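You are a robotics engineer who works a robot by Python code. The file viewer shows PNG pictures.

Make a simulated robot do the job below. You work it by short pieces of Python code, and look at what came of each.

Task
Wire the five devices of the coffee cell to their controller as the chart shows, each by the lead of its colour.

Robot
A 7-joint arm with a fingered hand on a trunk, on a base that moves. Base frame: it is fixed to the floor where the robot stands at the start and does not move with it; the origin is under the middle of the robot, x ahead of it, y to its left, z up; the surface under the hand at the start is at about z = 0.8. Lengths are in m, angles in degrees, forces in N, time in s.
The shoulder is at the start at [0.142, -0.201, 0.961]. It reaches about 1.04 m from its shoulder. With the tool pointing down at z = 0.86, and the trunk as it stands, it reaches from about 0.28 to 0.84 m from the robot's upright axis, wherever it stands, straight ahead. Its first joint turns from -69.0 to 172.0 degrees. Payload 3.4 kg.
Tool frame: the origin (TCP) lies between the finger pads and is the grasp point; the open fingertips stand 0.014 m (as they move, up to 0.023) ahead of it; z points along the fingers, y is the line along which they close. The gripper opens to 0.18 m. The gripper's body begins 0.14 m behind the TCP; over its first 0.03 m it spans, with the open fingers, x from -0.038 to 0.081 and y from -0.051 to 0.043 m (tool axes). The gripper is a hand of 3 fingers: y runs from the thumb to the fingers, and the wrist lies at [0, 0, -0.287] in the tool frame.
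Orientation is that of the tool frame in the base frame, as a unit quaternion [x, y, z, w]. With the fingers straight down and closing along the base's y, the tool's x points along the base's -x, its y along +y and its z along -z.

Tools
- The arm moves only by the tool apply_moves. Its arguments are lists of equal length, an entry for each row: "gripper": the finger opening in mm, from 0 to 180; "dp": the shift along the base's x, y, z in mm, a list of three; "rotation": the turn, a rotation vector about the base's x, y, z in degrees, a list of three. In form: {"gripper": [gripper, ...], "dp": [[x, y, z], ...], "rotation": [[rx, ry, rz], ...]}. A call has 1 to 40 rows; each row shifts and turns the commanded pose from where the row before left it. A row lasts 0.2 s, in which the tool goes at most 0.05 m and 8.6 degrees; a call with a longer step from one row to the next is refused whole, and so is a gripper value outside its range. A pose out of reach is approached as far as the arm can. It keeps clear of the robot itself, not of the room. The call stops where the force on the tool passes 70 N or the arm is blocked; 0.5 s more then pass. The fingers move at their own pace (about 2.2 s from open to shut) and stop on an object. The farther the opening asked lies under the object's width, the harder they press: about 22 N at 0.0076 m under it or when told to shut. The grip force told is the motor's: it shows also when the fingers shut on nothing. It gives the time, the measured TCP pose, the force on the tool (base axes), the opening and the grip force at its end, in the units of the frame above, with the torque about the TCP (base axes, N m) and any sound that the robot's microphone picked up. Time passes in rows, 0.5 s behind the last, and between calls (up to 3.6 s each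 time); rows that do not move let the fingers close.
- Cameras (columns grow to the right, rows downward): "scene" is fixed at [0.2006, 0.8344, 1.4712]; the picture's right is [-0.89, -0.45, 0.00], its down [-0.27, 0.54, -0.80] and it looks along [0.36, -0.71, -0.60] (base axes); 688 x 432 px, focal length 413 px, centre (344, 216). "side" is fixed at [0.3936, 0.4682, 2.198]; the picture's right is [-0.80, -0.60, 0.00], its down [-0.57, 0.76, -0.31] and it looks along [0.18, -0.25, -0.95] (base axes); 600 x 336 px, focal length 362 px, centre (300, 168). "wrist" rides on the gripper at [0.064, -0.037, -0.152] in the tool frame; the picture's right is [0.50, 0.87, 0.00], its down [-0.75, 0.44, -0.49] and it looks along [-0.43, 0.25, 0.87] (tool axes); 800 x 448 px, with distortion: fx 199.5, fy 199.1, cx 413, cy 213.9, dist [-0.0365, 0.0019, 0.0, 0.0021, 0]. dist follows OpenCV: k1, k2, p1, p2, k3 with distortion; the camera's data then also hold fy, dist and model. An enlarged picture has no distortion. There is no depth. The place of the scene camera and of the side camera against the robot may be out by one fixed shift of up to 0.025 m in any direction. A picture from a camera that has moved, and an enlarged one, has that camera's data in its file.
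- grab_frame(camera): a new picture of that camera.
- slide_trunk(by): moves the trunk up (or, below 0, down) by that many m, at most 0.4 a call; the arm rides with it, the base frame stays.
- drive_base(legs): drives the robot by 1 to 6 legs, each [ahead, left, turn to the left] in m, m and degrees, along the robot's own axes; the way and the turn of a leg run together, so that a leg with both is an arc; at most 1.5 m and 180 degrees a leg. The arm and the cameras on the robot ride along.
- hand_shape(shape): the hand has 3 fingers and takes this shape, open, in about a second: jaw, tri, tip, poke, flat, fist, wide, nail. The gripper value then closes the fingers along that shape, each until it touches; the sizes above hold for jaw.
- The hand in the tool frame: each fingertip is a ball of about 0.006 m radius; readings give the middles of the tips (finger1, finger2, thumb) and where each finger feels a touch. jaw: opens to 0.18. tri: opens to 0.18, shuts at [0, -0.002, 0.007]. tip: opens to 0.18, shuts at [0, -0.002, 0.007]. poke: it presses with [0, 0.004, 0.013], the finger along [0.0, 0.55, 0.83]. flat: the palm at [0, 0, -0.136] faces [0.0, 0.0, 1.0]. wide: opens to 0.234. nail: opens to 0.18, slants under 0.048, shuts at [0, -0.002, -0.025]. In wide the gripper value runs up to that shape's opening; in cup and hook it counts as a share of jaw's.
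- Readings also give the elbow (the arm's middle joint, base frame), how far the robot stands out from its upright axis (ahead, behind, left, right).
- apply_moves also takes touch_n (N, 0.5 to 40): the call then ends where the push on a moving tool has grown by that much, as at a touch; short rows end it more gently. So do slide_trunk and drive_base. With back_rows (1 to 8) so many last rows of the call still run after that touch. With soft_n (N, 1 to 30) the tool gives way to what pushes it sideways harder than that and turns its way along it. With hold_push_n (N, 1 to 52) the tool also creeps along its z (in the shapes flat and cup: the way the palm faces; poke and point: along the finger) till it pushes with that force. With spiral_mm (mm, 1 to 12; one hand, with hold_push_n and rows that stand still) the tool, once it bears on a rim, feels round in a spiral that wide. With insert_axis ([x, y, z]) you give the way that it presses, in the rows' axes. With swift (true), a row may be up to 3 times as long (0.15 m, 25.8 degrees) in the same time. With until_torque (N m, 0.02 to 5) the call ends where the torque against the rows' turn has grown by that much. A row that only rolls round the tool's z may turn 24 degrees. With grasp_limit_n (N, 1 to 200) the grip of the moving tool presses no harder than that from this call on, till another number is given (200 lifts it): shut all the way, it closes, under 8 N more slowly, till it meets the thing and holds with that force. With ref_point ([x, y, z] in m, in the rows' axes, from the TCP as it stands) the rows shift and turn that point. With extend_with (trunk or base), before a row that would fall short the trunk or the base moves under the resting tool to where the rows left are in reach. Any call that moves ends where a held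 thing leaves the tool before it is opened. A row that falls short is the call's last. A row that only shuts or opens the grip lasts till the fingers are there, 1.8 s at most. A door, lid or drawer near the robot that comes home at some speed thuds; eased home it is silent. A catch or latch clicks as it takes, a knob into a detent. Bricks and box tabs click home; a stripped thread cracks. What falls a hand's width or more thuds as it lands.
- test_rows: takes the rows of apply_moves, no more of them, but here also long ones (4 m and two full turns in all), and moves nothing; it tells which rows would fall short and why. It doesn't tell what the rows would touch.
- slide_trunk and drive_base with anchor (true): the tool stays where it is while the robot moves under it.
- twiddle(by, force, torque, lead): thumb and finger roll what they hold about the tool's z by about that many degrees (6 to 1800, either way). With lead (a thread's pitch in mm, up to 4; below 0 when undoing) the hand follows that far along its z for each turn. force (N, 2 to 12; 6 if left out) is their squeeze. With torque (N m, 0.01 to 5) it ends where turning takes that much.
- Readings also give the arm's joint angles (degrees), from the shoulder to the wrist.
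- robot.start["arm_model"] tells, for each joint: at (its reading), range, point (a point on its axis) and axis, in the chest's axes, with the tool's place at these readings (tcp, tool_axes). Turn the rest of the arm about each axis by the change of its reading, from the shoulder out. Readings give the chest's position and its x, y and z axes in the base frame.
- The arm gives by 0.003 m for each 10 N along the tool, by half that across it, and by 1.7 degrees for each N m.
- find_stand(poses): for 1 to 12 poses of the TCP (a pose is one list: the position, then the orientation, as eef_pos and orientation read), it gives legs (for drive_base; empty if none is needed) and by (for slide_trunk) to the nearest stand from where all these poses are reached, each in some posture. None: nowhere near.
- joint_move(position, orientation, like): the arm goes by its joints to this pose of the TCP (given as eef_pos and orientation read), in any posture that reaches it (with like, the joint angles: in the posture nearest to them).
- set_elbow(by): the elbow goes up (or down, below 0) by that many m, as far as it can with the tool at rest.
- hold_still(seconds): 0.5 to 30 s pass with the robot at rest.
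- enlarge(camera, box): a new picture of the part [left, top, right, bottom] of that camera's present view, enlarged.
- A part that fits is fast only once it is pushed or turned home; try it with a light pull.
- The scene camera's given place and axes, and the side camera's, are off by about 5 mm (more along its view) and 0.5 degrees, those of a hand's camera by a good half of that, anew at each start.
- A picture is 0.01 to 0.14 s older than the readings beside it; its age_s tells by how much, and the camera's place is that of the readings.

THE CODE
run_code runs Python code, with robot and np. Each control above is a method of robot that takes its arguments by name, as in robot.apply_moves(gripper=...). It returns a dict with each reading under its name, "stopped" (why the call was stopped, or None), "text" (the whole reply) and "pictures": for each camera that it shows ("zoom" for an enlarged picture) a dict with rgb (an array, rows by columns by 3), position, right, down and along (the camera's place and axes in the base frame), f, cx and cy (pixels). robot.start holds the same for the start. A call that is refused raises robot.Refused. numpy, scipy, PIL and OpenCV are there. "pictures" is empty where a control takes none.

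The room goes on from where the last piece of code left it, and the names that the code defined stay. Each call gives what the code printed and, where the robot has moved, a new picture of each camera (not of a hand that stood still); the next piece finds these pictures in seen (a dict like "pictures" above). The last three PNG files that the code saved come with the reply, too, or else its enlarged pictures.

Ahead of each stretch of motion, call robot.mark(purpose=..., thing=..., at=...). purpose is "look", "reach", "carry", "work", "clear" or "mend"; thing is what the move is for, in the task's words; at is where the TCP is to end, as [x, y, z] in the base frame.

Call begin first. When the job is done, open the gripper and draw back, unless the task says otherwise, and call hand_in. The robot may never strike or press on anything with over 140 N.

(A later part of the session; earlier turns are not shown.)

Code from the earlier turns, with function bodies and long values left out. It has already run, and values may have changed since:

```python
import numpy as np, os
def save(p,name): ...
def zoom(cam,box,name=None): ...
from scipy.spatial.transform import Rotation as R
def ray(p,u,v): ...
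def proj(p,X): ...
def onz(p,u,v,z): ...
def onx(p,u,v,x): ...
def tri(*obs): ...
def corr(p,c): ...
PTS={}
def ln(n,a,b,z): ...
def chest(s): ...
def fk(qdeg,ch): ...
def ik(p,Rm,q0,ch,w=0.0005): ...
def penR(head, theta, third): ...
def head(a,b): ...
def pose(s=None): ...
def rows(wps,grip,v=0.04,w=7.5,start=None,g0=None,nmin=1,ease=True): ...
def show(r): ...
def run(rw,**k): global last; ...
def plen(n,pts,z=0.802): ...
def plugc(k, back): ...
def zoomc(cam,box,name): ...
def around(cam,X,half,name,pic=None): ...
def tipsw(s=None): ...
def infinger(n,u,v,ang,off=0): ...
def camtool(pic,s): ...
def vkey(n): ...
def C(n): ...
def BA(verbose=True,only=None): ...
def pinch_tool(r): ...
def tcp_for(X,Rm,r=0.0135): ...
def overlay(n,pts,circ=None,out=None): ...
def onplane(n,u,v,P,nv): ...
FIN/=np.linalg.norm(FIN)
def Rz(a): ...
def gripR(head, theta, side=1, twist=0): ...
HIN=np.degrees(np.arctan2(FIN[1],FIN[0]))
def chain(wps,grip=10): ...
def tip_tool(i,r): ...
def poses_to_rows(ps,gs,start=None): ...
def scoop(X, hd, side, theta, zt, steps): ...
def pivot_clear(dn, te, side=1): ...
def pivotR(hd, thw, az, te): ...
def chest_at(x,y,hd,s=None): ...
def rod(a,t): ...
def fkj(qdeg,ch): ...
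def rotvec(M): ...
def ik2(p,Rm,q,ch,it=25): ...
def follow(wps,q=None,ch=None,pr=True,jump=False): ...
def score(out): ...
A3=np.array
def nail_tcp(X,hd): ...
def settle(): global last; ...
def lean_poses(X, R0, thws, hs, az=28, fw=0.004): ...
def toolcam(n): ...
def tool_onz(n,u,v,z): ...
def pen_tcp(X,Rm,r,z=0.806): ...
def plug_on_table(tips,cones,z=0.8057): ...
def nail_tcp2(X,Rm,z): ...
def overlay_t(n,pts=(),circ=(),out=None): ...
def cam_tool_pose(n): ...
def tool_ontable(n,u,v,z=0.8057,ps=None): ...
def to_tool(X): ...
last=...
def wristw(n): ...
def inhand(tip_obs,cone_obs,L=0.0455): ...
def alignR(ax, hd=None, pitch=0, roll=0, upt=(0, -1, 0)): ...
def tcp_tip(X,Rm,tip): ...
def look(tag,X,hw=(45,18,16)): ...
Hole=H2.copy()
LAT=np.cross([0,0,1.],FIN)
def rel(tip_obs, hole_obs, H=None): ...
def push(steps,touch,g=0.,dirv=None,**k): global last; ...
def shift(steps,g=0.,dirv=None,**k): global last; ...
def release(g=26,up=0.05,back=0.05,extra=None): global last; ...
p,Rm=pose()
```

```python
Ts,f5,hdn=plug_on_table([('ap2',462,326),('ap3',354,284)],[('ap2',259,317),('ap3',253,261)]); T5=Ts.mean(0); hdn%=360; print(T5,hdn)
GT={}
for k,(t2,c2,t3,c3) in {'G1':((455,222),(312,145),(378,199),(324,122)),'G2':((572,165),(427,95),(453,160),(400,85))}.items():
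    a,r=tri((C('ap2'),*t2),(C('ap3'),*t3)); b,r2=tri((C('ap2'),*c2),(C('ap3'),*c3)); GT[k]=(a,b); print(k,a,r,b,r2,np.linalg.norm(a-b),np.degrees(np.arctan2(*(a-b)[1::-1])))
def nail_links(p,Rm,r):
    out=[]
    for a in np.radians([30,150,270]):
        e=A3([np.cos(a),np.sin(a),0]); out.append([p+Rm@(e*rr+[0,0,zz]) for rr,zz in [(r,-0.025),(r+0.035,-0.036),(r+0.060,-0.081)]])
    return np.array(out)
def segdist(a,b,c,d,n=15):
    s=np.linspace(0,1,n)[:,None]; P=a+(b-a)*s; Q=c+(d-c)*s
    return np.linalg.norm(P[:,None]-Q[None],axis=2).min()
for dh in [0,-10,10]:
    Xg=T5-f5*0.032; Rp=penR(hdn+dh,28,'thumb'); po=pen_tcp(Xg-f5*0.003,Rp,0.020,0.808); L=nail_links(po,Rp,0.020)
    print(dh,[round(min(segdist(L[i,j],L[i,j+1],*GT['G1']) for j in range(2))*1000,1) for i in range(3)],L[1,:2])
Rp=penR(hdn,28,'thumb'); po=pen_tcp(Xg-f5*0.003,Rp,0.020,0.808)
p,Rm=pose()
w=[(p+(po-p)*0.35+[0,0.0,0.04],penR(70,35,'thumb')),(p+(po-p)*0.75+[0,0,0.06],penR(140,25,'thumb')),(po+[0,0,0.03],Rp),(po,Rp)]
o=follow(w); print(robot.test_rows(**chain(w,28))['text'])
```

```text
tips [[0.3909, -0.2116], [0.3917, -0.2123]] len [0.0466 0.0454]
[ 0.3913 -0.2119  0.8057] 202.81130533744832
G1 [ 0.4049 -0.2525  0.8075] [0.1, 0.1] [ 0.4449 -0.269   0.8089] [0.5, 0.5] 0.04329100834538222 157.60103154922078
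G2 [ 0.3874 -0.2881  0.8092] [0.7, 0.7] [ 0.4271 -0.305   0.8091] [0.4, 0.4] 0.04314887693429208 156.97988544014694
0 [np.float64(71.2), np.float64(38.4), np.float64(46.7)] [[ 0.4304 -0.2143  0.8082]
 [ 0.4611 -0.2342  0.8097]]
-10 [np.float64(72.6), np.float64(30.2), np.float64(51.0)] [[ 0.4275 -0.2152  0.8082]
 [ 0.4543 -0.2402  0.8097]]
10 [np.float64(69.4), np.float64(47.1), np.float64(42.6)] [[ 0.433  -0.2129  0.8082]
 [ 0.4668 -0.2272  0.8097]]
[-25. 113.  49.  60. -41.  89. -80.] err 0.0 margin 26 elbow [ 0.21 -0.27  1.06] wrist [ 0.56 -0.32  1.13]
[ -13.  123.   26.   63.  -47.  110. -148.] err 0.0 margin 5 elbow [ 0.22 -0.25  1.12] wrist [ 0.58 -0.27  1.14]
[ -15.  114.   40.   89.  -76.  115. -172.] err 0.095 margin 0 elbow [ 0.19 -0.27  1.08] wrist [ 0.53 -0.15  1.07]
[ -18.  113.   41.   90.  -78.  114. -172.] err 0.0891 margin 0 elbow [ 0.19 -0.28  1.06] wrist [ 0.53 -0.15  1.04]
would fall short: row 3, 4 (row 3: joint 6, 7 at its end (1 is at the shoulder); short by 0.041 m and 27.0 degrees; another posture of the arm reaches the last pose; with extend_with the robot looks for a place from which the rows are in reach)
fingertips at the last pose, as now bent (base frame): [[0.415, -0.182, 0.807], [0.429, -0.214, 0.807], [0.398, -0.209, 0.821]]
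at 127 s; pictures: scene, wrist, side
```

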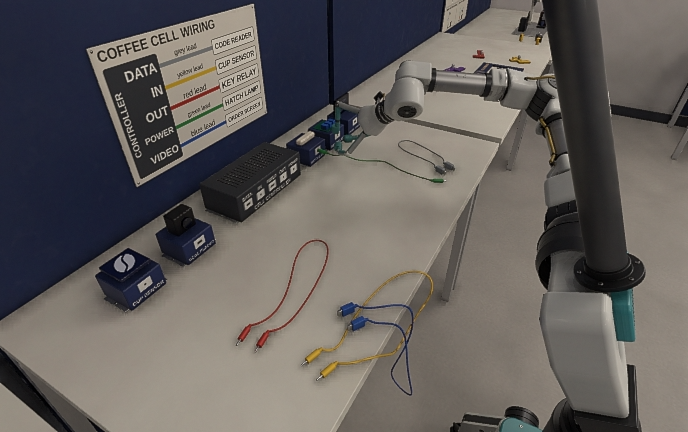

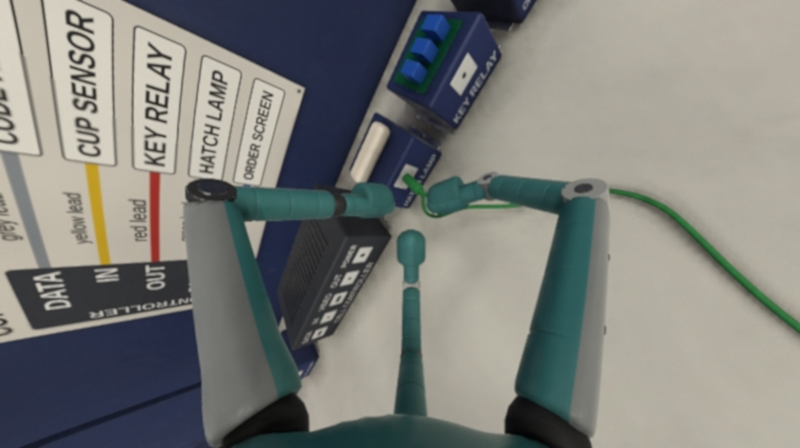

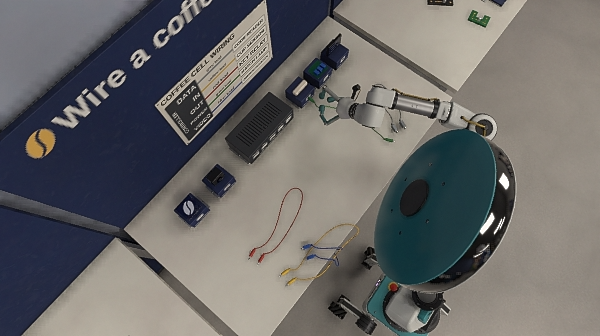

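```python
TIP_N=A3([0,-0.018,0.004]); AX_N=A3([0,-0.64,0.768])
def ins_pose(k,back=0.0): Ri=alignR(AX_N); return (tcp_tip(PTS[k]+FIN*(0.009-back),Ri,TIP_N),Ri)
def pick_pose(X,hd,up=0.0,th=28): Rp=penR(hd,th,'thumb'); return (pen_tcp(X,Rp,0.02,0.808+up),Rp)
def carry_chain(X,hd,k,hd_end=None):
    hd_end=HIN if hd_end is None else hd_end
    a=pick_pose(X,hd,0.05)[0]; b=ins_pose(k,0.05)[0]; n=max(int(abs(hd-hd_end)/60),1); w=[]
    for s in np.linspace(0,1,n+2)[1:-1]:
        w.append((a+(b-a)*s+[0,0,0.02],penR(hd+(hd_end-hd)*s,28+22*s*s,'thumb')))
    return [pick_pose(X,hd),pick_pose(X,hd,0.04)]+w+[ins_pose(k,0.04),ins_pose(k,-0.004)]
import time; t0=time.time(); res=[]
chainN=carry_chain(Xg,hdn,'POWER')[::-1]
qi=A3([-27,118,50,88,-107,43,42.])
for bx in [0.02,-0.05,-0.12]:
  for by in [-0.15,-0.05,0.05,0.15]:
    for bh in [0,15,30,45]:
        o=follow(chainN,q=qi,ch=chest_at(bx,by,bh),pr=False,jump=True); res.append((round(score(o),1),bx,by,bh,[round(x[2]) for x in o],o[-1][0].round(0)))
for r_ in sorted(res,key=lambda r:-r[0])[:8]: print(r_)
print(time.time()-t0)
```

```text
(np.float64(10.9), 0.02, -0.15, 30, [13, 11, 12, 16, 18, 13, 11], array([ -14.,  108.,   43.,  133.,  -53.,   97., -119.]))
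(np.float64(10.9), -0.05, -0.15, 30, [13, 13, 22, 27, 17, 11, 16], array([ -11.,  111.,   37.,  121.,  -55.,   99., -130.]))
(np.float64(9.9), -0.12, -0.15, 30, [12, 13, 22, 37, 15, 10, 15], array([ -12.,  116.,   33.,  109.,  -55.,  100., -141.]))
(np.float64(6.9), -0.12, 0.05, 15, [15, 17, 27, 29, 8, 7, 8], array([  -6.,  117.,   24.,  104.,  -61.,  103., -164.]))
(np.float64(6.7), 0.02, -0.05, 15, [7, 7, 16, 21, 18, 12, 15], array([ -16.,  116.,   44.,  129.,  -54.,   98., -134.]))
(np.float64(6.3), -0.05, -0.05, 15, [6, 7, 16, 33, 17, 11, 17], array([ -17.,  121.,   41.,  117.,  -55.,   98., -143.]))
(np.float64(5.9), 0.02, 0.15, 0, [14, 17, 21, 28, 8, 6, 6], array([  -2.,  115.,   26.,  118.,  -64.,  104., -166.]))
(np.float64(4.7), -0.05, 0.05, 15, [18, 20, 25, 28, 8, 5, 12], array([   8.,  113.,   14.,  117.,  -61.,  103., -157.]))
6.7297446727752686
at 127 s; pictures: none, as the robot has not moved
```

```python
res=[]
for bx in [0.02,-0.02,-0.06]:
  for by in [0.0,0.05,0.1,0.15]:
    for bh in [5,12,20]:
        ch=chest_at(bx,by,bh)
        o=follow(chainN,q=qi,ch=ch,pr=False,jump=True)
        o2=follow([pick_pose([0.42,-0.315],157)],q=o[-1][0],ch=ch,pr=False,jump=True)
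        res.append((round(min(score(o),score(o2)),1),bx,by,bh,[round(x[2]) for x in o],round(score(o2)),o[-1][0].round(0)))
for r_ in sorted(res,key=lambda r:-r[0])[:8]: print(r_)
```

```text
(np.float64(7.1), -0.06, 0.1, 5, [11, 13, 22, 30, 10, 7, 8], 17, array([ -12.,  120.,   33.,  109.,  -62.,  103., -164.]))
(np.float64(6.7), -0.02, 0.05, 5, [7, 8, 18, 33, 13, 10, 15], 15, array([ -15.,  121.,   39.,  117.,  -58.,  100., -154.]))
(np.float64(5.0), -0.06, 0.1, 12, [20, 22, 28, 26, 6, 5, 7], 16, array([   9.,  114.,   12.,  112.,  -63.,  104., -165.]))
(np.float64(4.9), -0.06, 0.05, 5, [5, 7, 16, 29, 13, 9, 14], 18, array([ -19.,  125.,   41.,  110.,  -59.,  101., -158.]))
(np.float64(3.2), 0.02, 0.15, 5, [21, 20, 18, 24, 5, 3, 5], 14, array([  17.,  112.,    6.,  120.,  -65.,  105., -167.]))
(np.float64(2.1), -0.02, 0.1, 12, [22, 23, 21, 24, 4, 2, 9], 16, array([  20.,  113.,    2.,  119.,  -63.,  104., -163.]))
(np.float64(1.2), 0.02, 0.0, 5, [1, 1, 11, 26, 18, 13, 18], 2, array([ -21.,  124.,   48.,  124.,  -55.,   97., -142.]))
(np.float64(0.2), -0.02, 0.0, 5, [0, 1, 10, 29, 17, 12, 17], 15, array([ -23.,  127.,   48.,  117.,  -55.,   98., -147.]))
at 127 s; pictures: none, as the robot has not moved
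```

```python
def base(): return A3(last['robot x, y, heading'],float)
def leg_to(b):
    b0=base(); d=Rz(-b0[2])@A3([b[0]-b0[0],b[1]-b0[1],0]); dh=b[2]-b0[2]
    if abs(dh)>1e-3:   # way and turn run together along an arc
        t=np.radians(dh); M=A3([[np.sin(t),-(1-np.cos(t))],[1-np.cos(t),np.sin(t)]])/t; d[:2]=np.linalg.solve(M,d[:2])
    return [float(d[0]),float(d[1]),float(dh)]
def before_drive(ps,b):
    # the pose to hold now so that the drive to b brings the tool to ps
    b0=base(); Rr=Rz(b0[2]-b[2]); return (A3([b0[0],b0[1],0])+Rr@(ps[0]-A3([b[0],b[1],0])),Rr@ps[1])
B1=[-0.04,0.06,7]
hov=pick_pose(Xg-f5*0.003,hdn,0.05); hv=before_drive(hov,B1); print(hv[0],leg_to(B1))
p,Rm=pose()
w=[(p+(hv[0]-p)*0.33+[0,0,0.02],penR(65,36,'thumb')),(p+(hv[0]-p)*0.7+[0,0,0.02],penR(135,27,'thumb')),hv]
rw=rows(w,28,v=0.04,w=8.2); t=robot.test_rows(**rw); print(len(rw['dp']),t['text']); o=follow(w)
```

```text
[ 0.3268 -0.0443  0.8408] [0.029770401172399687, -0.2152189271923342, 6.8]
27 every row is in reach
fingertips at the last pose, as now bent (base frame): [[0.34, -0.022, 0.857], [0.35, -0.055, 0.857], [0.32, -0.046, 0.871]]
[-20. 107.  50.  77. -47.  81. -65.] err 0.0 margin 34 elbow [ 0.17 -0.29  1.04] wrist [ 0.52 -0.27  1.13]
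[ -13.  116.   39.   85.  -47.  105. -120.] err 0.0 margin 10 elbow [ 0.2  -0.27  1.09] wrist [ 0.54 -0.17  1.13]
[  -4.  123.   31.  112.  -54.  105. -160.] err 0.0 margin 9 elbow [ 0.19 -0.24  1.14] wrist [ 0.46 -0.01  1.09]
at 127 s; pictures: scene, wrist, side
```

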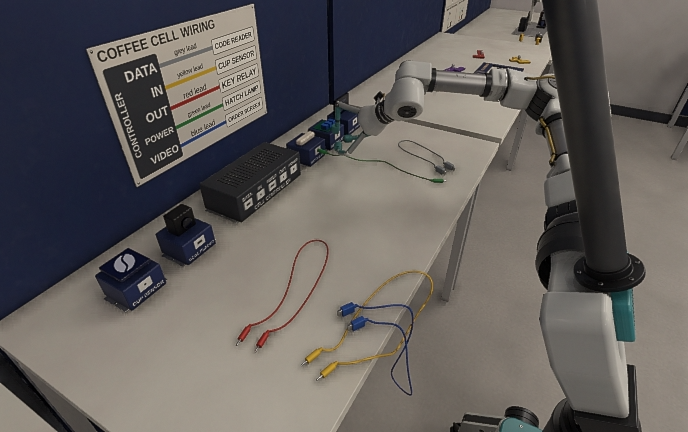

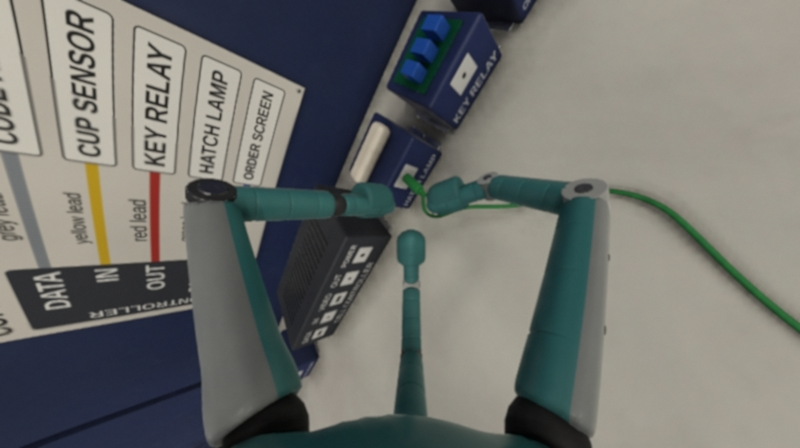

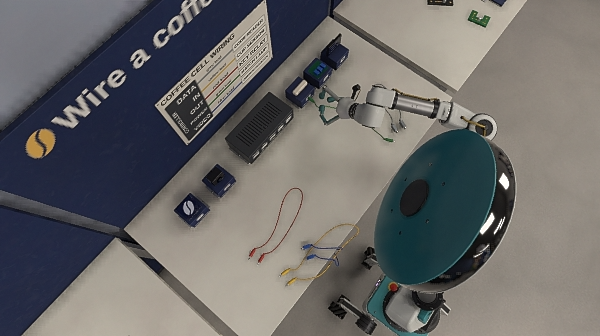

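```python
robot.mark(purpose="reach",thing="green lead, second plug",at=[float(x) for x in pick_pose(Xg,hdn)[0]])
last=robot.apply_moves(**rw); print(last['stopped'],last['joint angles'])
last=robot.drive_base(legs=[leg_to(B1)]); print(last['stopped'],last['robot x, y, heading'],last['eef_pos'],hov[0])
tgt=pick_pose(Xg-f5*0.003,hdn,0.008)
rw=rows([tgt],28,v=0.015); t=robot.test_rows(**rw); print(t['text'])
if 'every row' in t['text']: last=robot.apply_moves(**rw); settle(); print(last['eef_pos'],tgt[0],last['joint angles'])
```

```text
None [-15.9, 116.3, 48.9, 112.8, -57.6, 112.1, -152.9]
None [-0.0356, 0.0592, 7.0] [0.4019, -0.2027, 0.8412] [ 0.4047 -0.2063  0.8408]
every row is in reach
fingertips at the last pose, as now bent (base frame): [[0.417, -0.185, 0.815], [0.431, -0.217, 0.815], [0.4, -0.212, 0.829]]
[0.4039, -0.2095, 0.7978] [ 0.4047 -0.2063  0.7988] [-19.1, 115.4, 46.5, 114.2, -61.5, 107.8, -153.7]
at 137 s; pictures: scene, wrist, side
```

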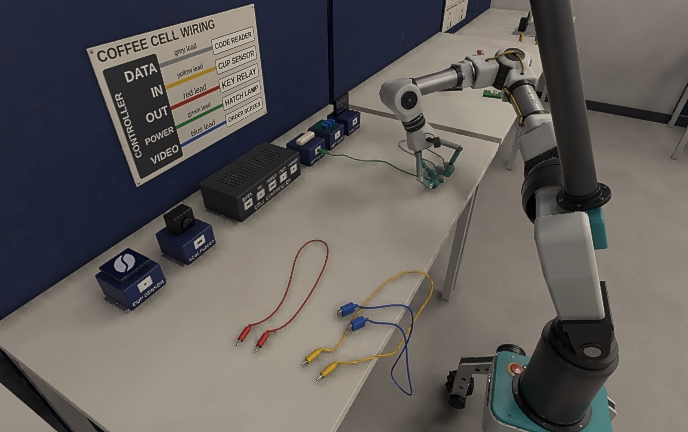

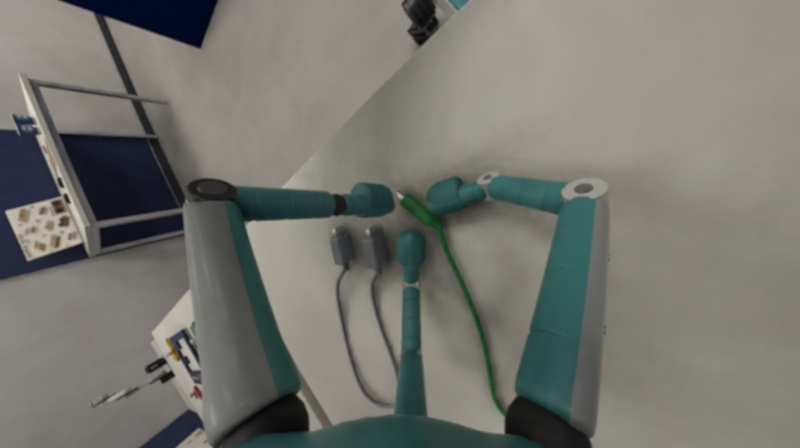

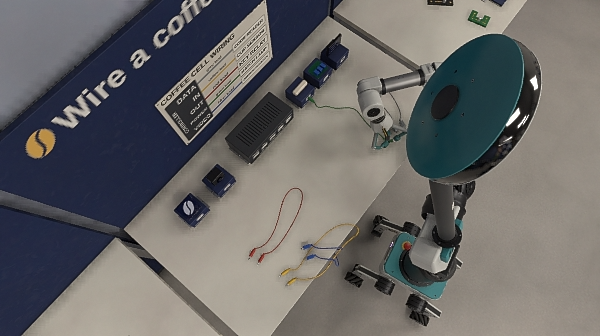

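```python
def wl(n,pts=()):
    zoomc('wrist',[345,160,485,270],n); overlay_t(n,to_tool(pts) if len(pts) else [],[(t,.006) for t in last['fingertips']])
wl('aq1',[T5,T5-f5*0.009,T5-f5*0.046,Xg])
```

```text
at 137 s; pictures: aq1.png
```

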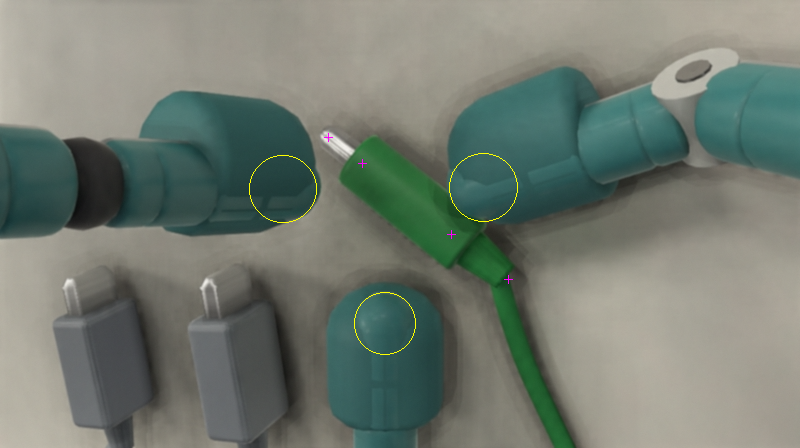

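```python
F=tool_ontable('aq1',358,160);B=tool_ontable('aq1',503,281);T=tool_ontable('aq1',323,133)
print(F,B,T,Xg,f5,T5)
print(pose())
```

```text
[ 0.3984 -0.2089  0.8057] [ 0.4335 -0.1952  0.8057] [ 0.3899 -0.2126  0.8057] [ 0.4208 -0.1995  0.8057] [-0.9218 -0.3877  0.    ] [ 0.3913 -0.2119  0.8057]
(array([ 0.4039, -0.2095,  0.7978]), array([[-0.3912,  0.8128, -0.4316],
       [ 0.9203,  0.3484, -0.1779],
       [ 0.0058, -0.4668, -0.8844]]))
at 137 s; pictures: none, as the robot has not moved
```

```python
def touchdown(F,B,Rp,g=28,back=0.023,dz=(-1.5,-1.5,-1.3,-1.2,-1,-0.8,-0.7),r=0.0205):
    global last
    f=F-B; f[2]=0; f/=np.linalg.norm(f); Xn=F-f*back
    tgt=pen_tcp(Xn-f*0.003,Rp,r,0.808); p,Rm=pose(); d=(tgt-p)*1000; d[2]=0
    print('heading',np.degrees(np.arctan2(f[1],f[0]))%360,'corr',d.round(1))
    w=[0.4,0.4,0.2]+[0]*(len(dz)-3)
    last=robot.apply_moves(gripper=[float(g)]*len(dz),dp=[[d[0]*a,d[1]*a,z] for a,z in zip(w,dz)],rotation=[[0,0,0]]*len(dz),touch_n=2.5)
    print(last['stopped'],last['eef_pos'],last['ft_force'],[l for l in last['text'].split('\n') if 'touch' in l])
Rp=penR(202.8,28,'thumb')
touchdown(F,B,Rp)
wl('ar1',[F,B])
```

```text
heading 201.346901962795 corr [-0.3  2.1  0. ]
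None [0.404, -0.2074, 0.7902] [0.1, -0.7, 1.2] ['touch: [[0.0243, 0.0176, -0.0196], [-0.0232, 0.017, -0.0198], -]']
at 139 s; pictures: scene, wrist, side, ar1.png
```

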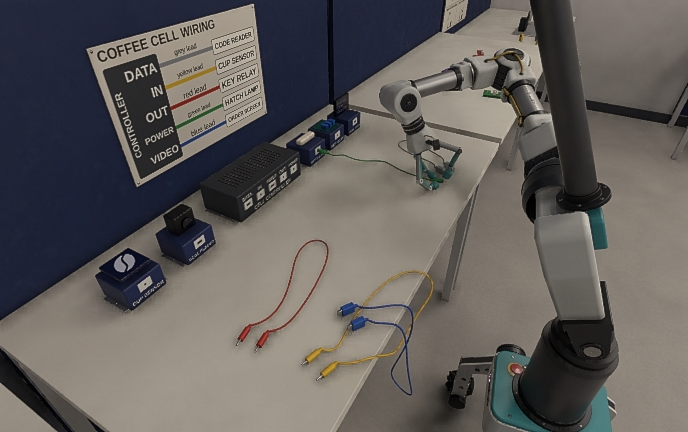

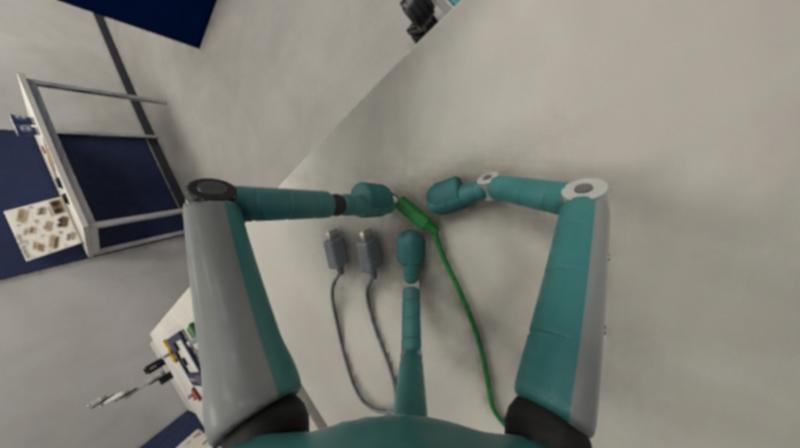

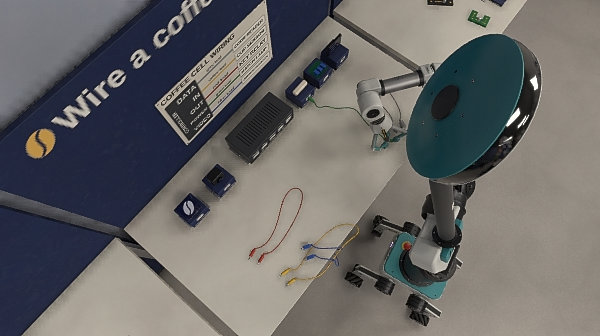

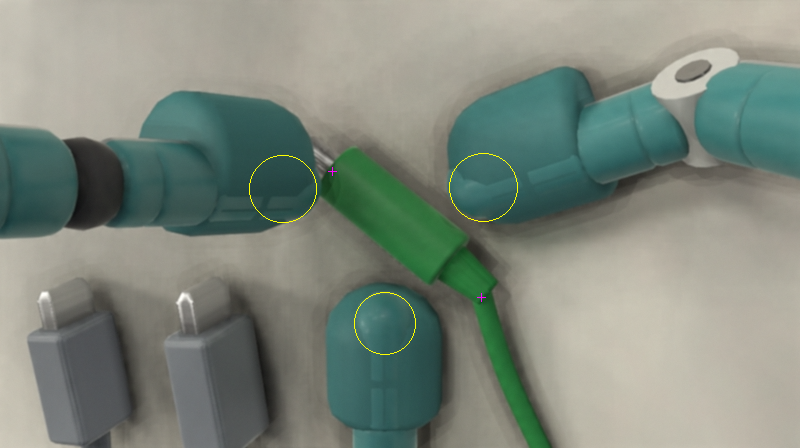

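```python
def close_lift(gs=(23,18,13,0,0,0,0),lim=8,lim2=14,lift=(1,2,3,4,5,5,5,3)):
    global last
    dz=([-.8,-.7,-.5]+[0]*10)[:len(gs)]
    last=robot.apply_moves(gripper=[float(g) for g in gs],dp=[[0,0,z] for z in dz],rotation=[[0,0,0]]*len(gs),grasp_limit_n=lim)
    print(last['stopped'],last['eef_pos'],last['ft_force'],[l for l in last['text'].split('\n') if any(x in l for x in ['fingertips','touch:','grasp_f','opening'])])
    last=robot.apply_moves(gripper=[0.]*len(lift),dp=[[0,0,z] for z in lift],rotation=[[0,0,0]]*len(lift))
    print(last['stopped'],last['eef_pos'],last['ft_force'],[l for l in last['text'].split('\n') if any(x in l for x in ['fingertips','touch:','grasp_f','opening'])])
    if lim2:
        last=robot.apply_moves(gripper=[0.]*5,dp=[[0,0,0]]*5,rotation=[[0,0,0]]*5,grasp_limit_n=lim2)
        print(last['stopped'],last['eef_pos'],last['ft_force'],[l for l in last['text'].split('\n') if any(x in l for x in ['fingertips','touch:','grasp_f','opening'])])
close_lift()
p,Rm=pose()
wl('as1'); around('scene',p+Rm@A3([0,0,-0.012]),22,'as2'); around('side',p+Rm@A3([0,0,-0.012]),20,'as3')
```

```text
None [0.4051, -0.2074, 0.7883] [0.0, -0.2, 3.3] ['opening: 0.0142', 'grasp_force: 7.6', 'fingertips: [[0.0098, 0.0049, -0.0256], [-0.0107, 0.0059, -0.0263], [0.0001, -0.0094, -0.0291]]', 'touch: [[0.0056, 0.0059, -0.0218], [-0.0061, 0.0063, -0.0223], [-0.0009, -0.008, -0.0216]]']
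None [0.4052, -0.2087, 0.8137] [-0.2, 0.6, -0.4] ['opening: 0.012', 'grasp_force: 8.0', 'fingertips: [[0.0095, 0.0028, -0.0271], [-0.0107, 0.0038, -0.0255], [0.0004, -0.0093, -0.0281]]', 'touch: [[0.0047, 0.0053, -0.0233], [-0.0059, 0.0053, -0.0226], [-0.0003, -0.0072, -0.0221]]']
None [0.4051, -0.2087, 0.8139] [0.3, -0.8, -0.5] ['opening: 0.0109', 'grasp_force: 13.4', 'fingertips: [[0.0097, 0.0032, -0.026], [-0.0097, 0.0027, -0.0262], [0.0, -0.0065, -0.0306]]', 'touch: [[0.0057, 0.0044, -0.0218], [-0.006, 0.0046, -0.0221], [-0.0003, -0.0047, -0.0219]]']
at 144 s; pictures: scene, wrist, side, as1.png, as2.png, as3.png
```

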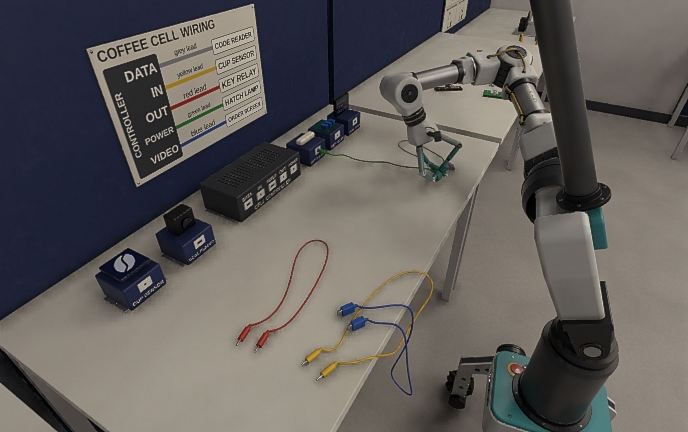

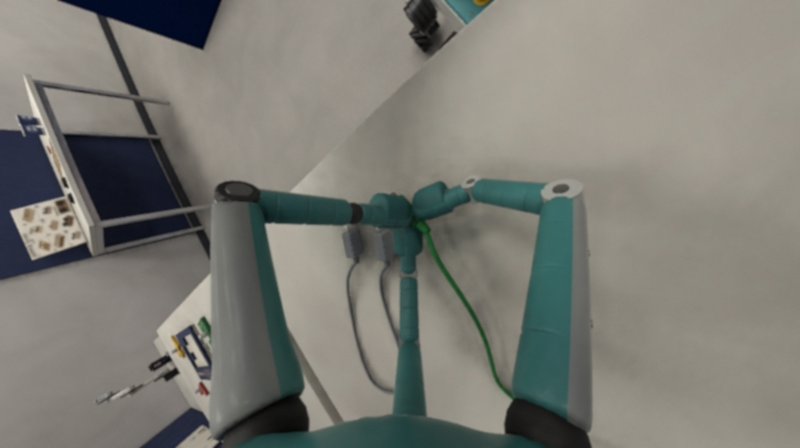

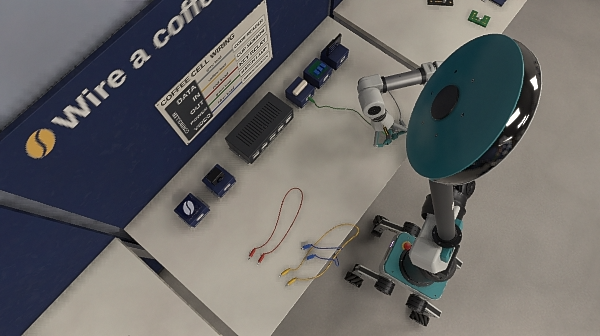

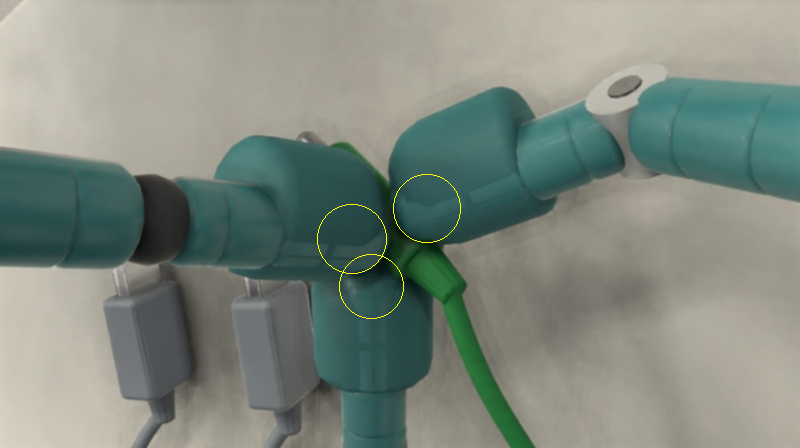

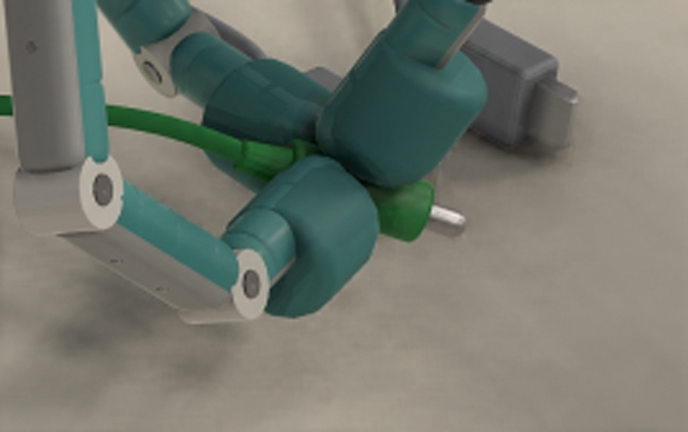

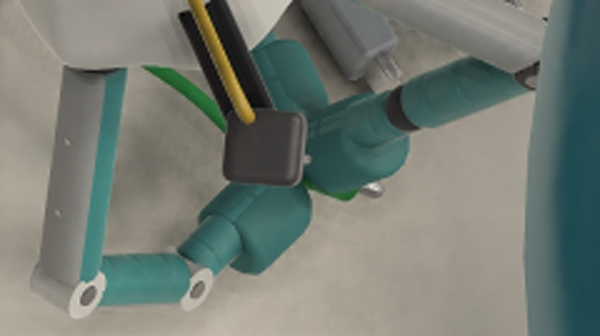

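```python
tip,ax=inhand([('as1',305,136),('as2',463,226),('as3',381,189)],[('as1',455,297),('as2',243,153)])
print(AX_N,TIP_N)
Hole=PTS['POWER'].copy()
Ri=alignR(AX_N)
w=carry_chain(Xg,202.8,'POWER')
for a,b in w: print(a.round(3))
p,Rm=pose()
wps=w[2:-2]+[(tcp_tip(Hole-FIN*0.05+[0,0,0.015],Ri,TIP_N),Ri),(tcp_tip(Hole-FIN*0.012,Ri,TIP_N),Ri),(tcp_tip(Hole+FIN*0.015,Ri,TIP_N),Ri)]
print(robot.test_rows(**chain([(p+[0,0,0.03],Rm)]+wps,0))['text'])
```

```text
tip [ -0.  -18.6  -0.7] [0.6, 0.2, 0.7] cone [  0.6  13.7 -33.7] [0.7, 0.7] len 46.2 axis [-0.0126 -0.6981  0.7159] theta 45.7
[ 0.    -0.64   0.768] [ 0.    -0.018  0.004]
[ 0.402 -0.207  0.791]
[ 0.402 -0.207  0.831]
[ 0.486 -0.159  0.858]
[ 0.571 -0.11   0.854]
[ 0.655 -0.062  0.851]
[ 0.749 -0.014  0.828]
[ 0.793 -0.016  0.828]
every row is in reach
fingertips at the last pose, as now bent (base frame): [[0.773, -0.024, 0.844], [0.773, -0.004, 0.844], [0.776, -0.014, 0.853]]
at 144 s; pictures: scene, wrist, side
```

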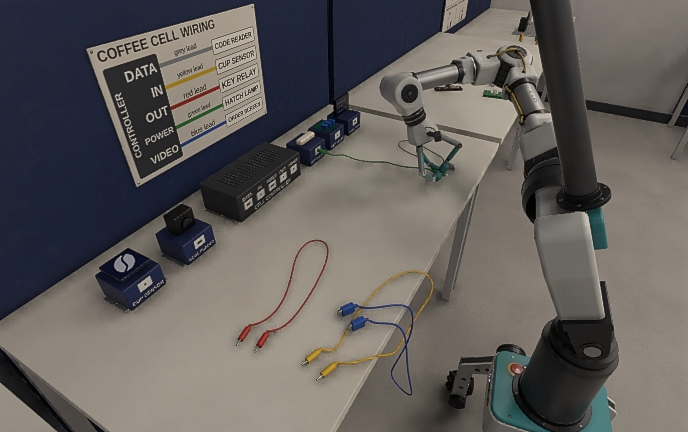

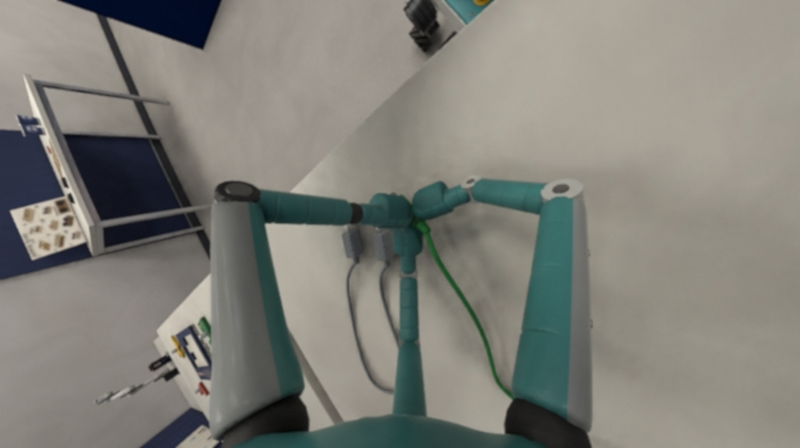

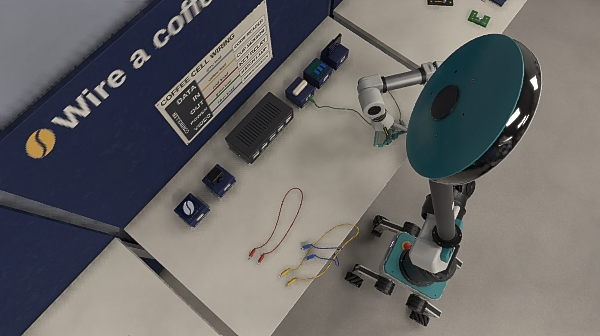

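```python
tipg=A3([0,-0.0183,0.002]); axg=A3([0,-0.665,0.747]); Ri=alignR(axg)
p,Rm=pose()
wps=[(p+[0.008,0.008,0.03],penR(196,28,'thumb')),(A3([0.47,-0.12,0.862]),penR(150,30,'thumb')),(A3([0.55,-0.055,0.862]),penR(95,35,'thumb')),(A3([0.65,-0.02,0.855]),penR(40,42,'thumb')),
     (tcp_tip(Hole-FIN*0.05+[0,0,0.008],Ri,tipg),alignR(axg,HIN+5)),(tcp_tip(Hole-FIN*0.013,Ri,tipg),Ri)]
t=robot.test_rows(**chain(wps,0))['text'];print(t)
if 'every row' in t:
    robot.mark(purpose='carry',thing='green lead, second plug, to POWER',at=list(wps[-1][0]))
    rw=rows(wps,0,v=0.025,w=7.5); print(len(rw['dp']))
    run(rw); settle()
    look('at',Hole-FIN*0.015,(45,20,16))
```

```text
every row is in reach
fingertips at the last pose, as now bent (base frame): [[0.746, -0.023, 0.843], [0.746, -0.003, 0.844], [0.749, -0.013, 0.853]]
31
clock: 151.2
eef_pos: [0.7664, -0.0143, 0.8275]
orientation: [-0.63, 0.659, -0.294, 0.287]
ft_force: [-0.3, 0.1, -1.0]
moment: [-0.03, 0.01, 0.01]
opening: 0.0093
grasp_force: 13.8
shape: nail
fingertips: [[0.0095, 0.0024, -0.0268], [-0.0102, 0.0034, -0.0272], [0.0, -0.005, -0.0294]]
touch: [[0.0058, 0.0023, -0.0225], [-0.0058, 0.004, -0.0228], [-0.0001, -0.003, -0.023]]
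joint angles: [-19.1, 146.7, 46.4, 107.8, -110.5, 55.3, 89.7]
elbow: [0.3959, -0.2839, 1.1839]
joints allow a turn about the tool's z of: [90.0, -260.0]
trunk travel left (down, up): [-0.073, 0.469]
robot x, y, heading: [-0.0355, 0.0592, 7.0]
stands out: [0.791, 0.257, 0.259, 0.481]
chest position: [0.0923, 0.0712, 0.9652]
chest axes: [[0.9, 0.1105, -0.4216], [-0.1201, 0.9928, 0.0038], [0.419, 0.0472, 0.9068]]
Traceback (most recent call last):
  File "code90", line 3, in look
    around('wrist',X,hw[0],tag+'1'); around('scene',X,hw[1],tag+'2'); around('side',X,hw[2],tag+'3')
    ~~~~~~^^^^^^^^^^^^^^^^^^^^^^^^^
  File "code17", line 9, in around
    return zoomc(cam,[int(round(x)) for x in b],name)
  File "code17", line 3, in zoomc
    p=zoom(cam,box,name); camof[name]=cam; return p
  File "code2", line 4, in zoom
    r=robot.enlarge(camera=cam,box=[int(b) for b in box]); p=r['pictures']['zoom']
Refused: 5653 is not a number from 0 to 800
at 152 s; pictures: scene, wrist, side
```

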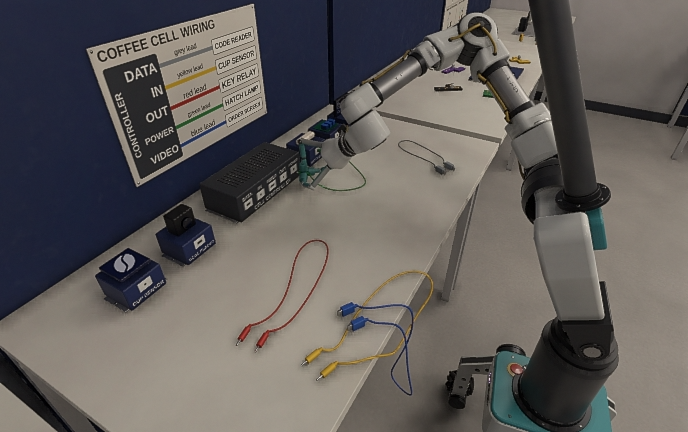

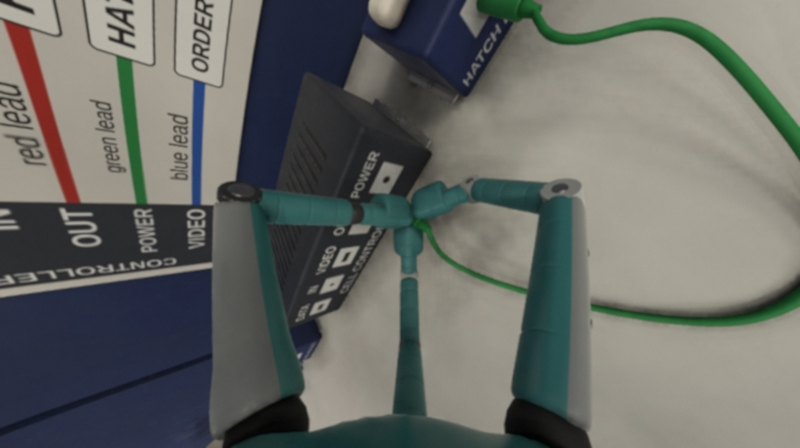

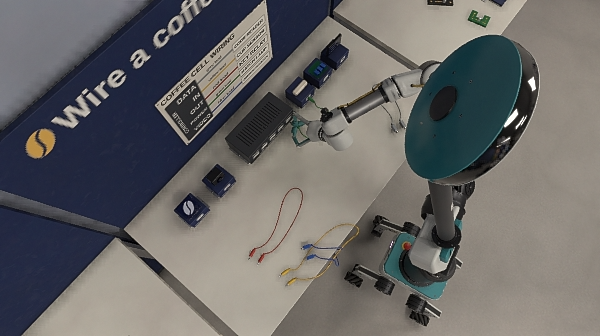

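```python
look('at',Hole-FIN*0.015,(45,20,16))
```

```text
at 152 s; pictures: at1.png, at2.png, at3.png
```

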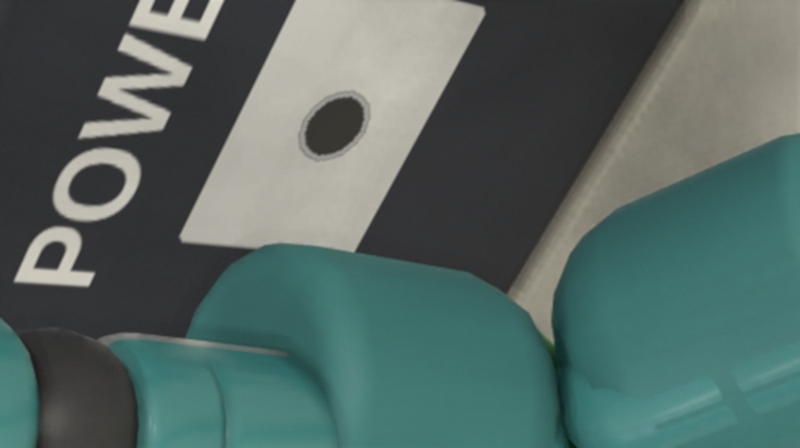

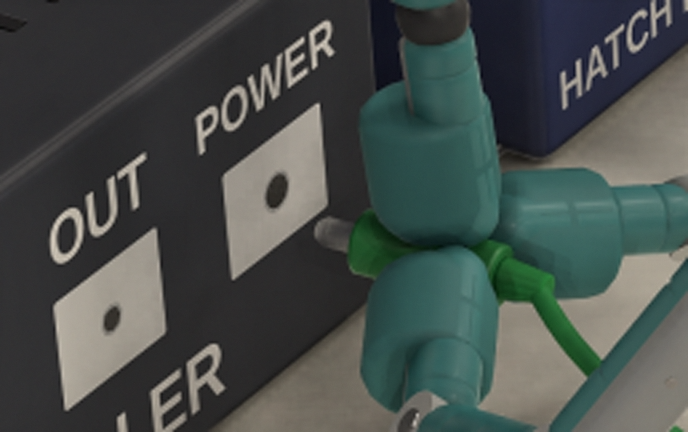

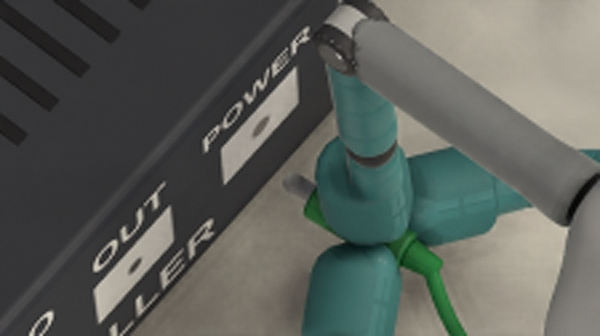

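```python
wl('au1')
tip,ax=inhand([('at2',320,231),('at3',290,183)],[('at2',545,290),('at3',437,268)])
d=rel([('at2',320,231),('at3',290,183)],[('at2',277,191),('at3',261,126)])
d2=rel([('at2',545,290),('at3',437,268)],[('at2',277,191),('at3',261,126)])
a=(d-d2)/np.linalg.norm(d-d2); print('yaw',np.degrees(np.arctan2(a@LAT,a@FIN)),'pitch',np.degrees(np.arcsin(a[2])))
print(tri((wristw('at1'),335,126),(C('at2'),277,191),(C('at3'),261,126)),Hole)
```

```text
tip [ -6.2 -16.8   1.3] [0.4, 0.4] cone [  0.1  13.9 -30.3] [0.1, 0.1] len 44.5 axis [-0.1428 -0.69    0.7096] theta 45.2
in, left, up (mm): [-15.9   8.1   0.6] [0.5, 0.5]
in, left, up (mm): [-59.9   1.8  -1.6] [0.2, 0.2]
yaw 8.24128011382391 pitch 2.9101962152387677
(array([ 0.7957, -0.0173,  0.8378]), [0.3, 0.2, 0.5]) [ 0.7948 -0.0156  0.8391]
at 152 s; pictures: au1.png
```

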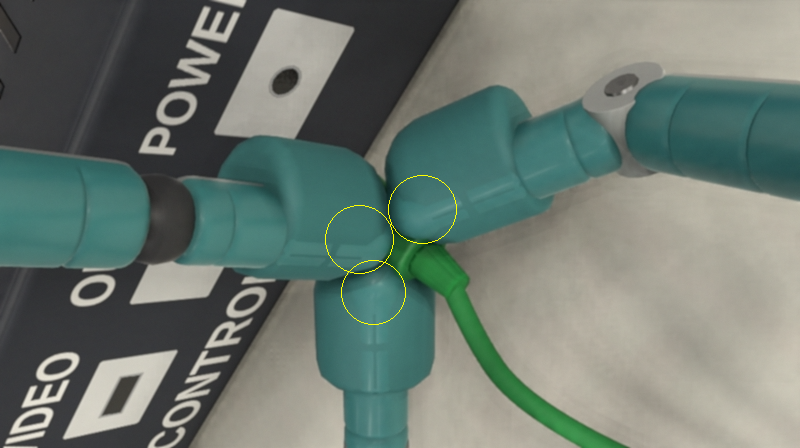

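```python
d2=rel([('at2',545,290),('at3',437,268),('au1',459,290)],[('at2',277,191),('at3',261,126),('au1',286,80)])
def correct(d,d2,gap=0.005,g=0.,gain=1.0,n=4,roll=0,dlat=0,dup=0):
    # turn the plug onto the socket's axis about its tip and bring the tip to `gap` before the hole
    global last
    a=(d-d2)/np.linalg.norm(d-d2); yaw=np.degrees(np.arctan2(a@LAT,a@FIN)); pit=np.degrees(np.arcsin(a[2]))
    rv=np.cross(a,FIN); rv=rv/np.linalg.norm(rv)*np.arccos(np.clip(a@FIN,-1,1))*gain+FIN*np.radians(roll)
    p,Rm=pose(); T=Hole+d; dR=R.from_rotvec(rv).as_matrix()
    pn=(Hole-FIN*gap+LAT*dlat+A3([0,0,dup]))+dR@(p-T)
    print('yaw',round(yaw,1),'pitch',round(pit,1),'shift',((pn-p)*1000).round(1))
    last=robot.apply_moves(**rows([(pn,dR@Rm)],g,v=0.006,w=3,nmin=n)); settle()
    print(last['stopped'],last['eef_pos'],last['ft_force'])
correct(d,d2,0.005)
```

```text
in, left, up (mm): [-60.9   2.6  -0.9] [0.6, 0.9, 1.2]
yaw 7.1 pitch 1.9 shift [ 9.4 -7.  -0.2]
None [0.7765, -0.0209, 0.8274] [0.1, 0.3, -0.2]
at 154 s; pictures: scene, wrist, side
```

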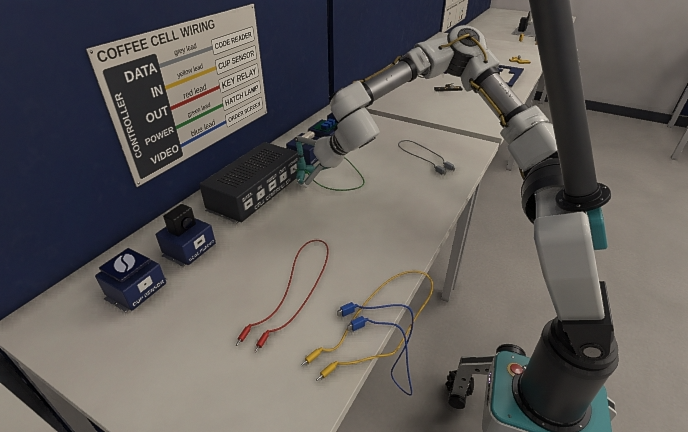

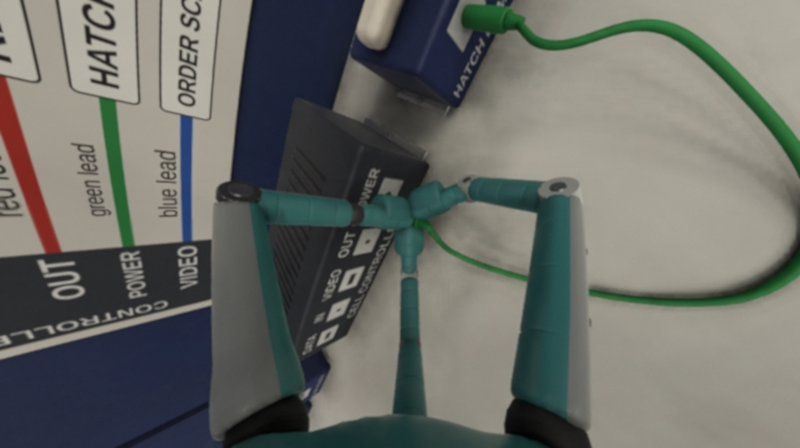

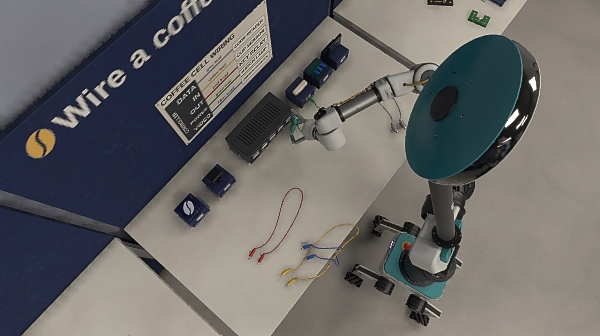

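```python
look('av',Hole-FIN*0.015,(55,18,16))
```

```text
at 154 s; pictures: av1.png, av2.png, av3.png
```

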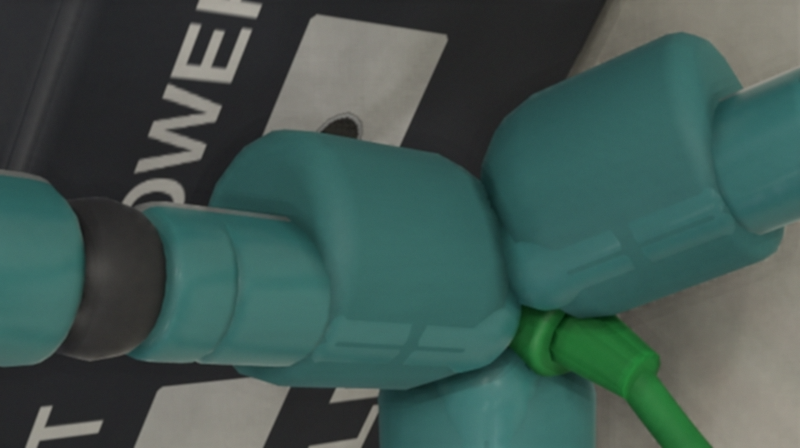

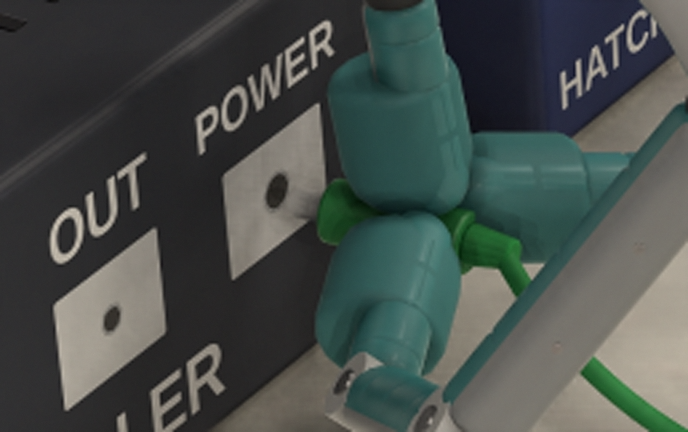

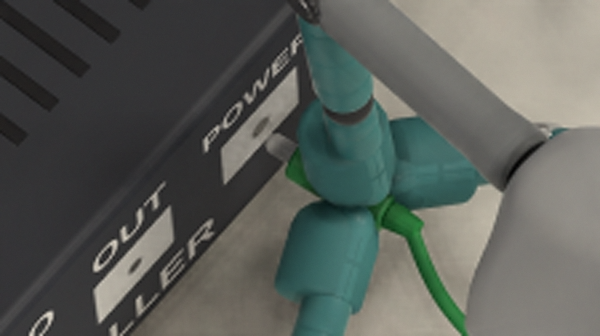

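```python
H_=[('av2',277,191),('av3',261,126),('av1',338,137)]
d=rel([('av2',289,201),('av3',272,142)],H_)
d2=rel([('av2',513,255),('av3',417,229),('av1',640,378)],H_)
d2=rel([('av2',513,255),('av3',417,229)],H_)
# predicted pixel of points on the axis
for n in ['av2','av3']:
    q=dict(C(n)); h=[x for x in H_ if x[0]==n][0]; o,dd=ray(q,h[1],h[2]); q['position']=q['position']+(Hole-o)-dd*((Hole-o)@dd)
    print(n,[np.round(proj(q,Hole-FIN*s),0) for s in (0.005,0.014,0.051)])
```

```text
in, left, up (mm): [-4.8  2.1  0.4] [0.5, 0.5]
in, left, up (mm): [-50.5  -2.2   0.8] [0.2, 0.8, 0.8]
in, left, up (mm): [-49.6  -3.    0. ] [0.1, 0.1]
av2 [array([299., 198.]), array([340., 211.]), array([510., 265.])]
av3 [array([276., 137.]), array([303., 157.]), array([414., 240.])]
at 154 s; pictures: none, as the robot has not moved
```

```python
d=FIN*-0.0048+LAT*0.0019+A3([0,0,0.0002]); d2=FIN*-0.0505+LAT*-0.0022+A3([0,0,0.0005])
robot.mark(purpose='work',thing='green plug into POWER',at=list(pose()[0]+FIN*0.016))
correct(d,d2,0.002,n=3)
push([1.5,1.5,1.5,1.5,1.5,1.5,1.5],5)
```

```text
yaw 5.1 pitch -0.4 shift [ 2.2 -0.8 -0.3]
None [0.7771, -0.0223, 0.8276] [-0.1, 0.1, -0.1]
moved in,left,up [10.  -0.1 -0.2] F [0.7, 0.2, -0.8] | None | ['opening: 0.0003', 'grasp_force: 13.9', 'fingertips: [[0.0046, 0.0026, -0.0241], [-0.0041, 0.003, -0.0246], [0.0, -0.004, -0.0254]]']
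at 158 s; pictures: scene, wrist, side
```

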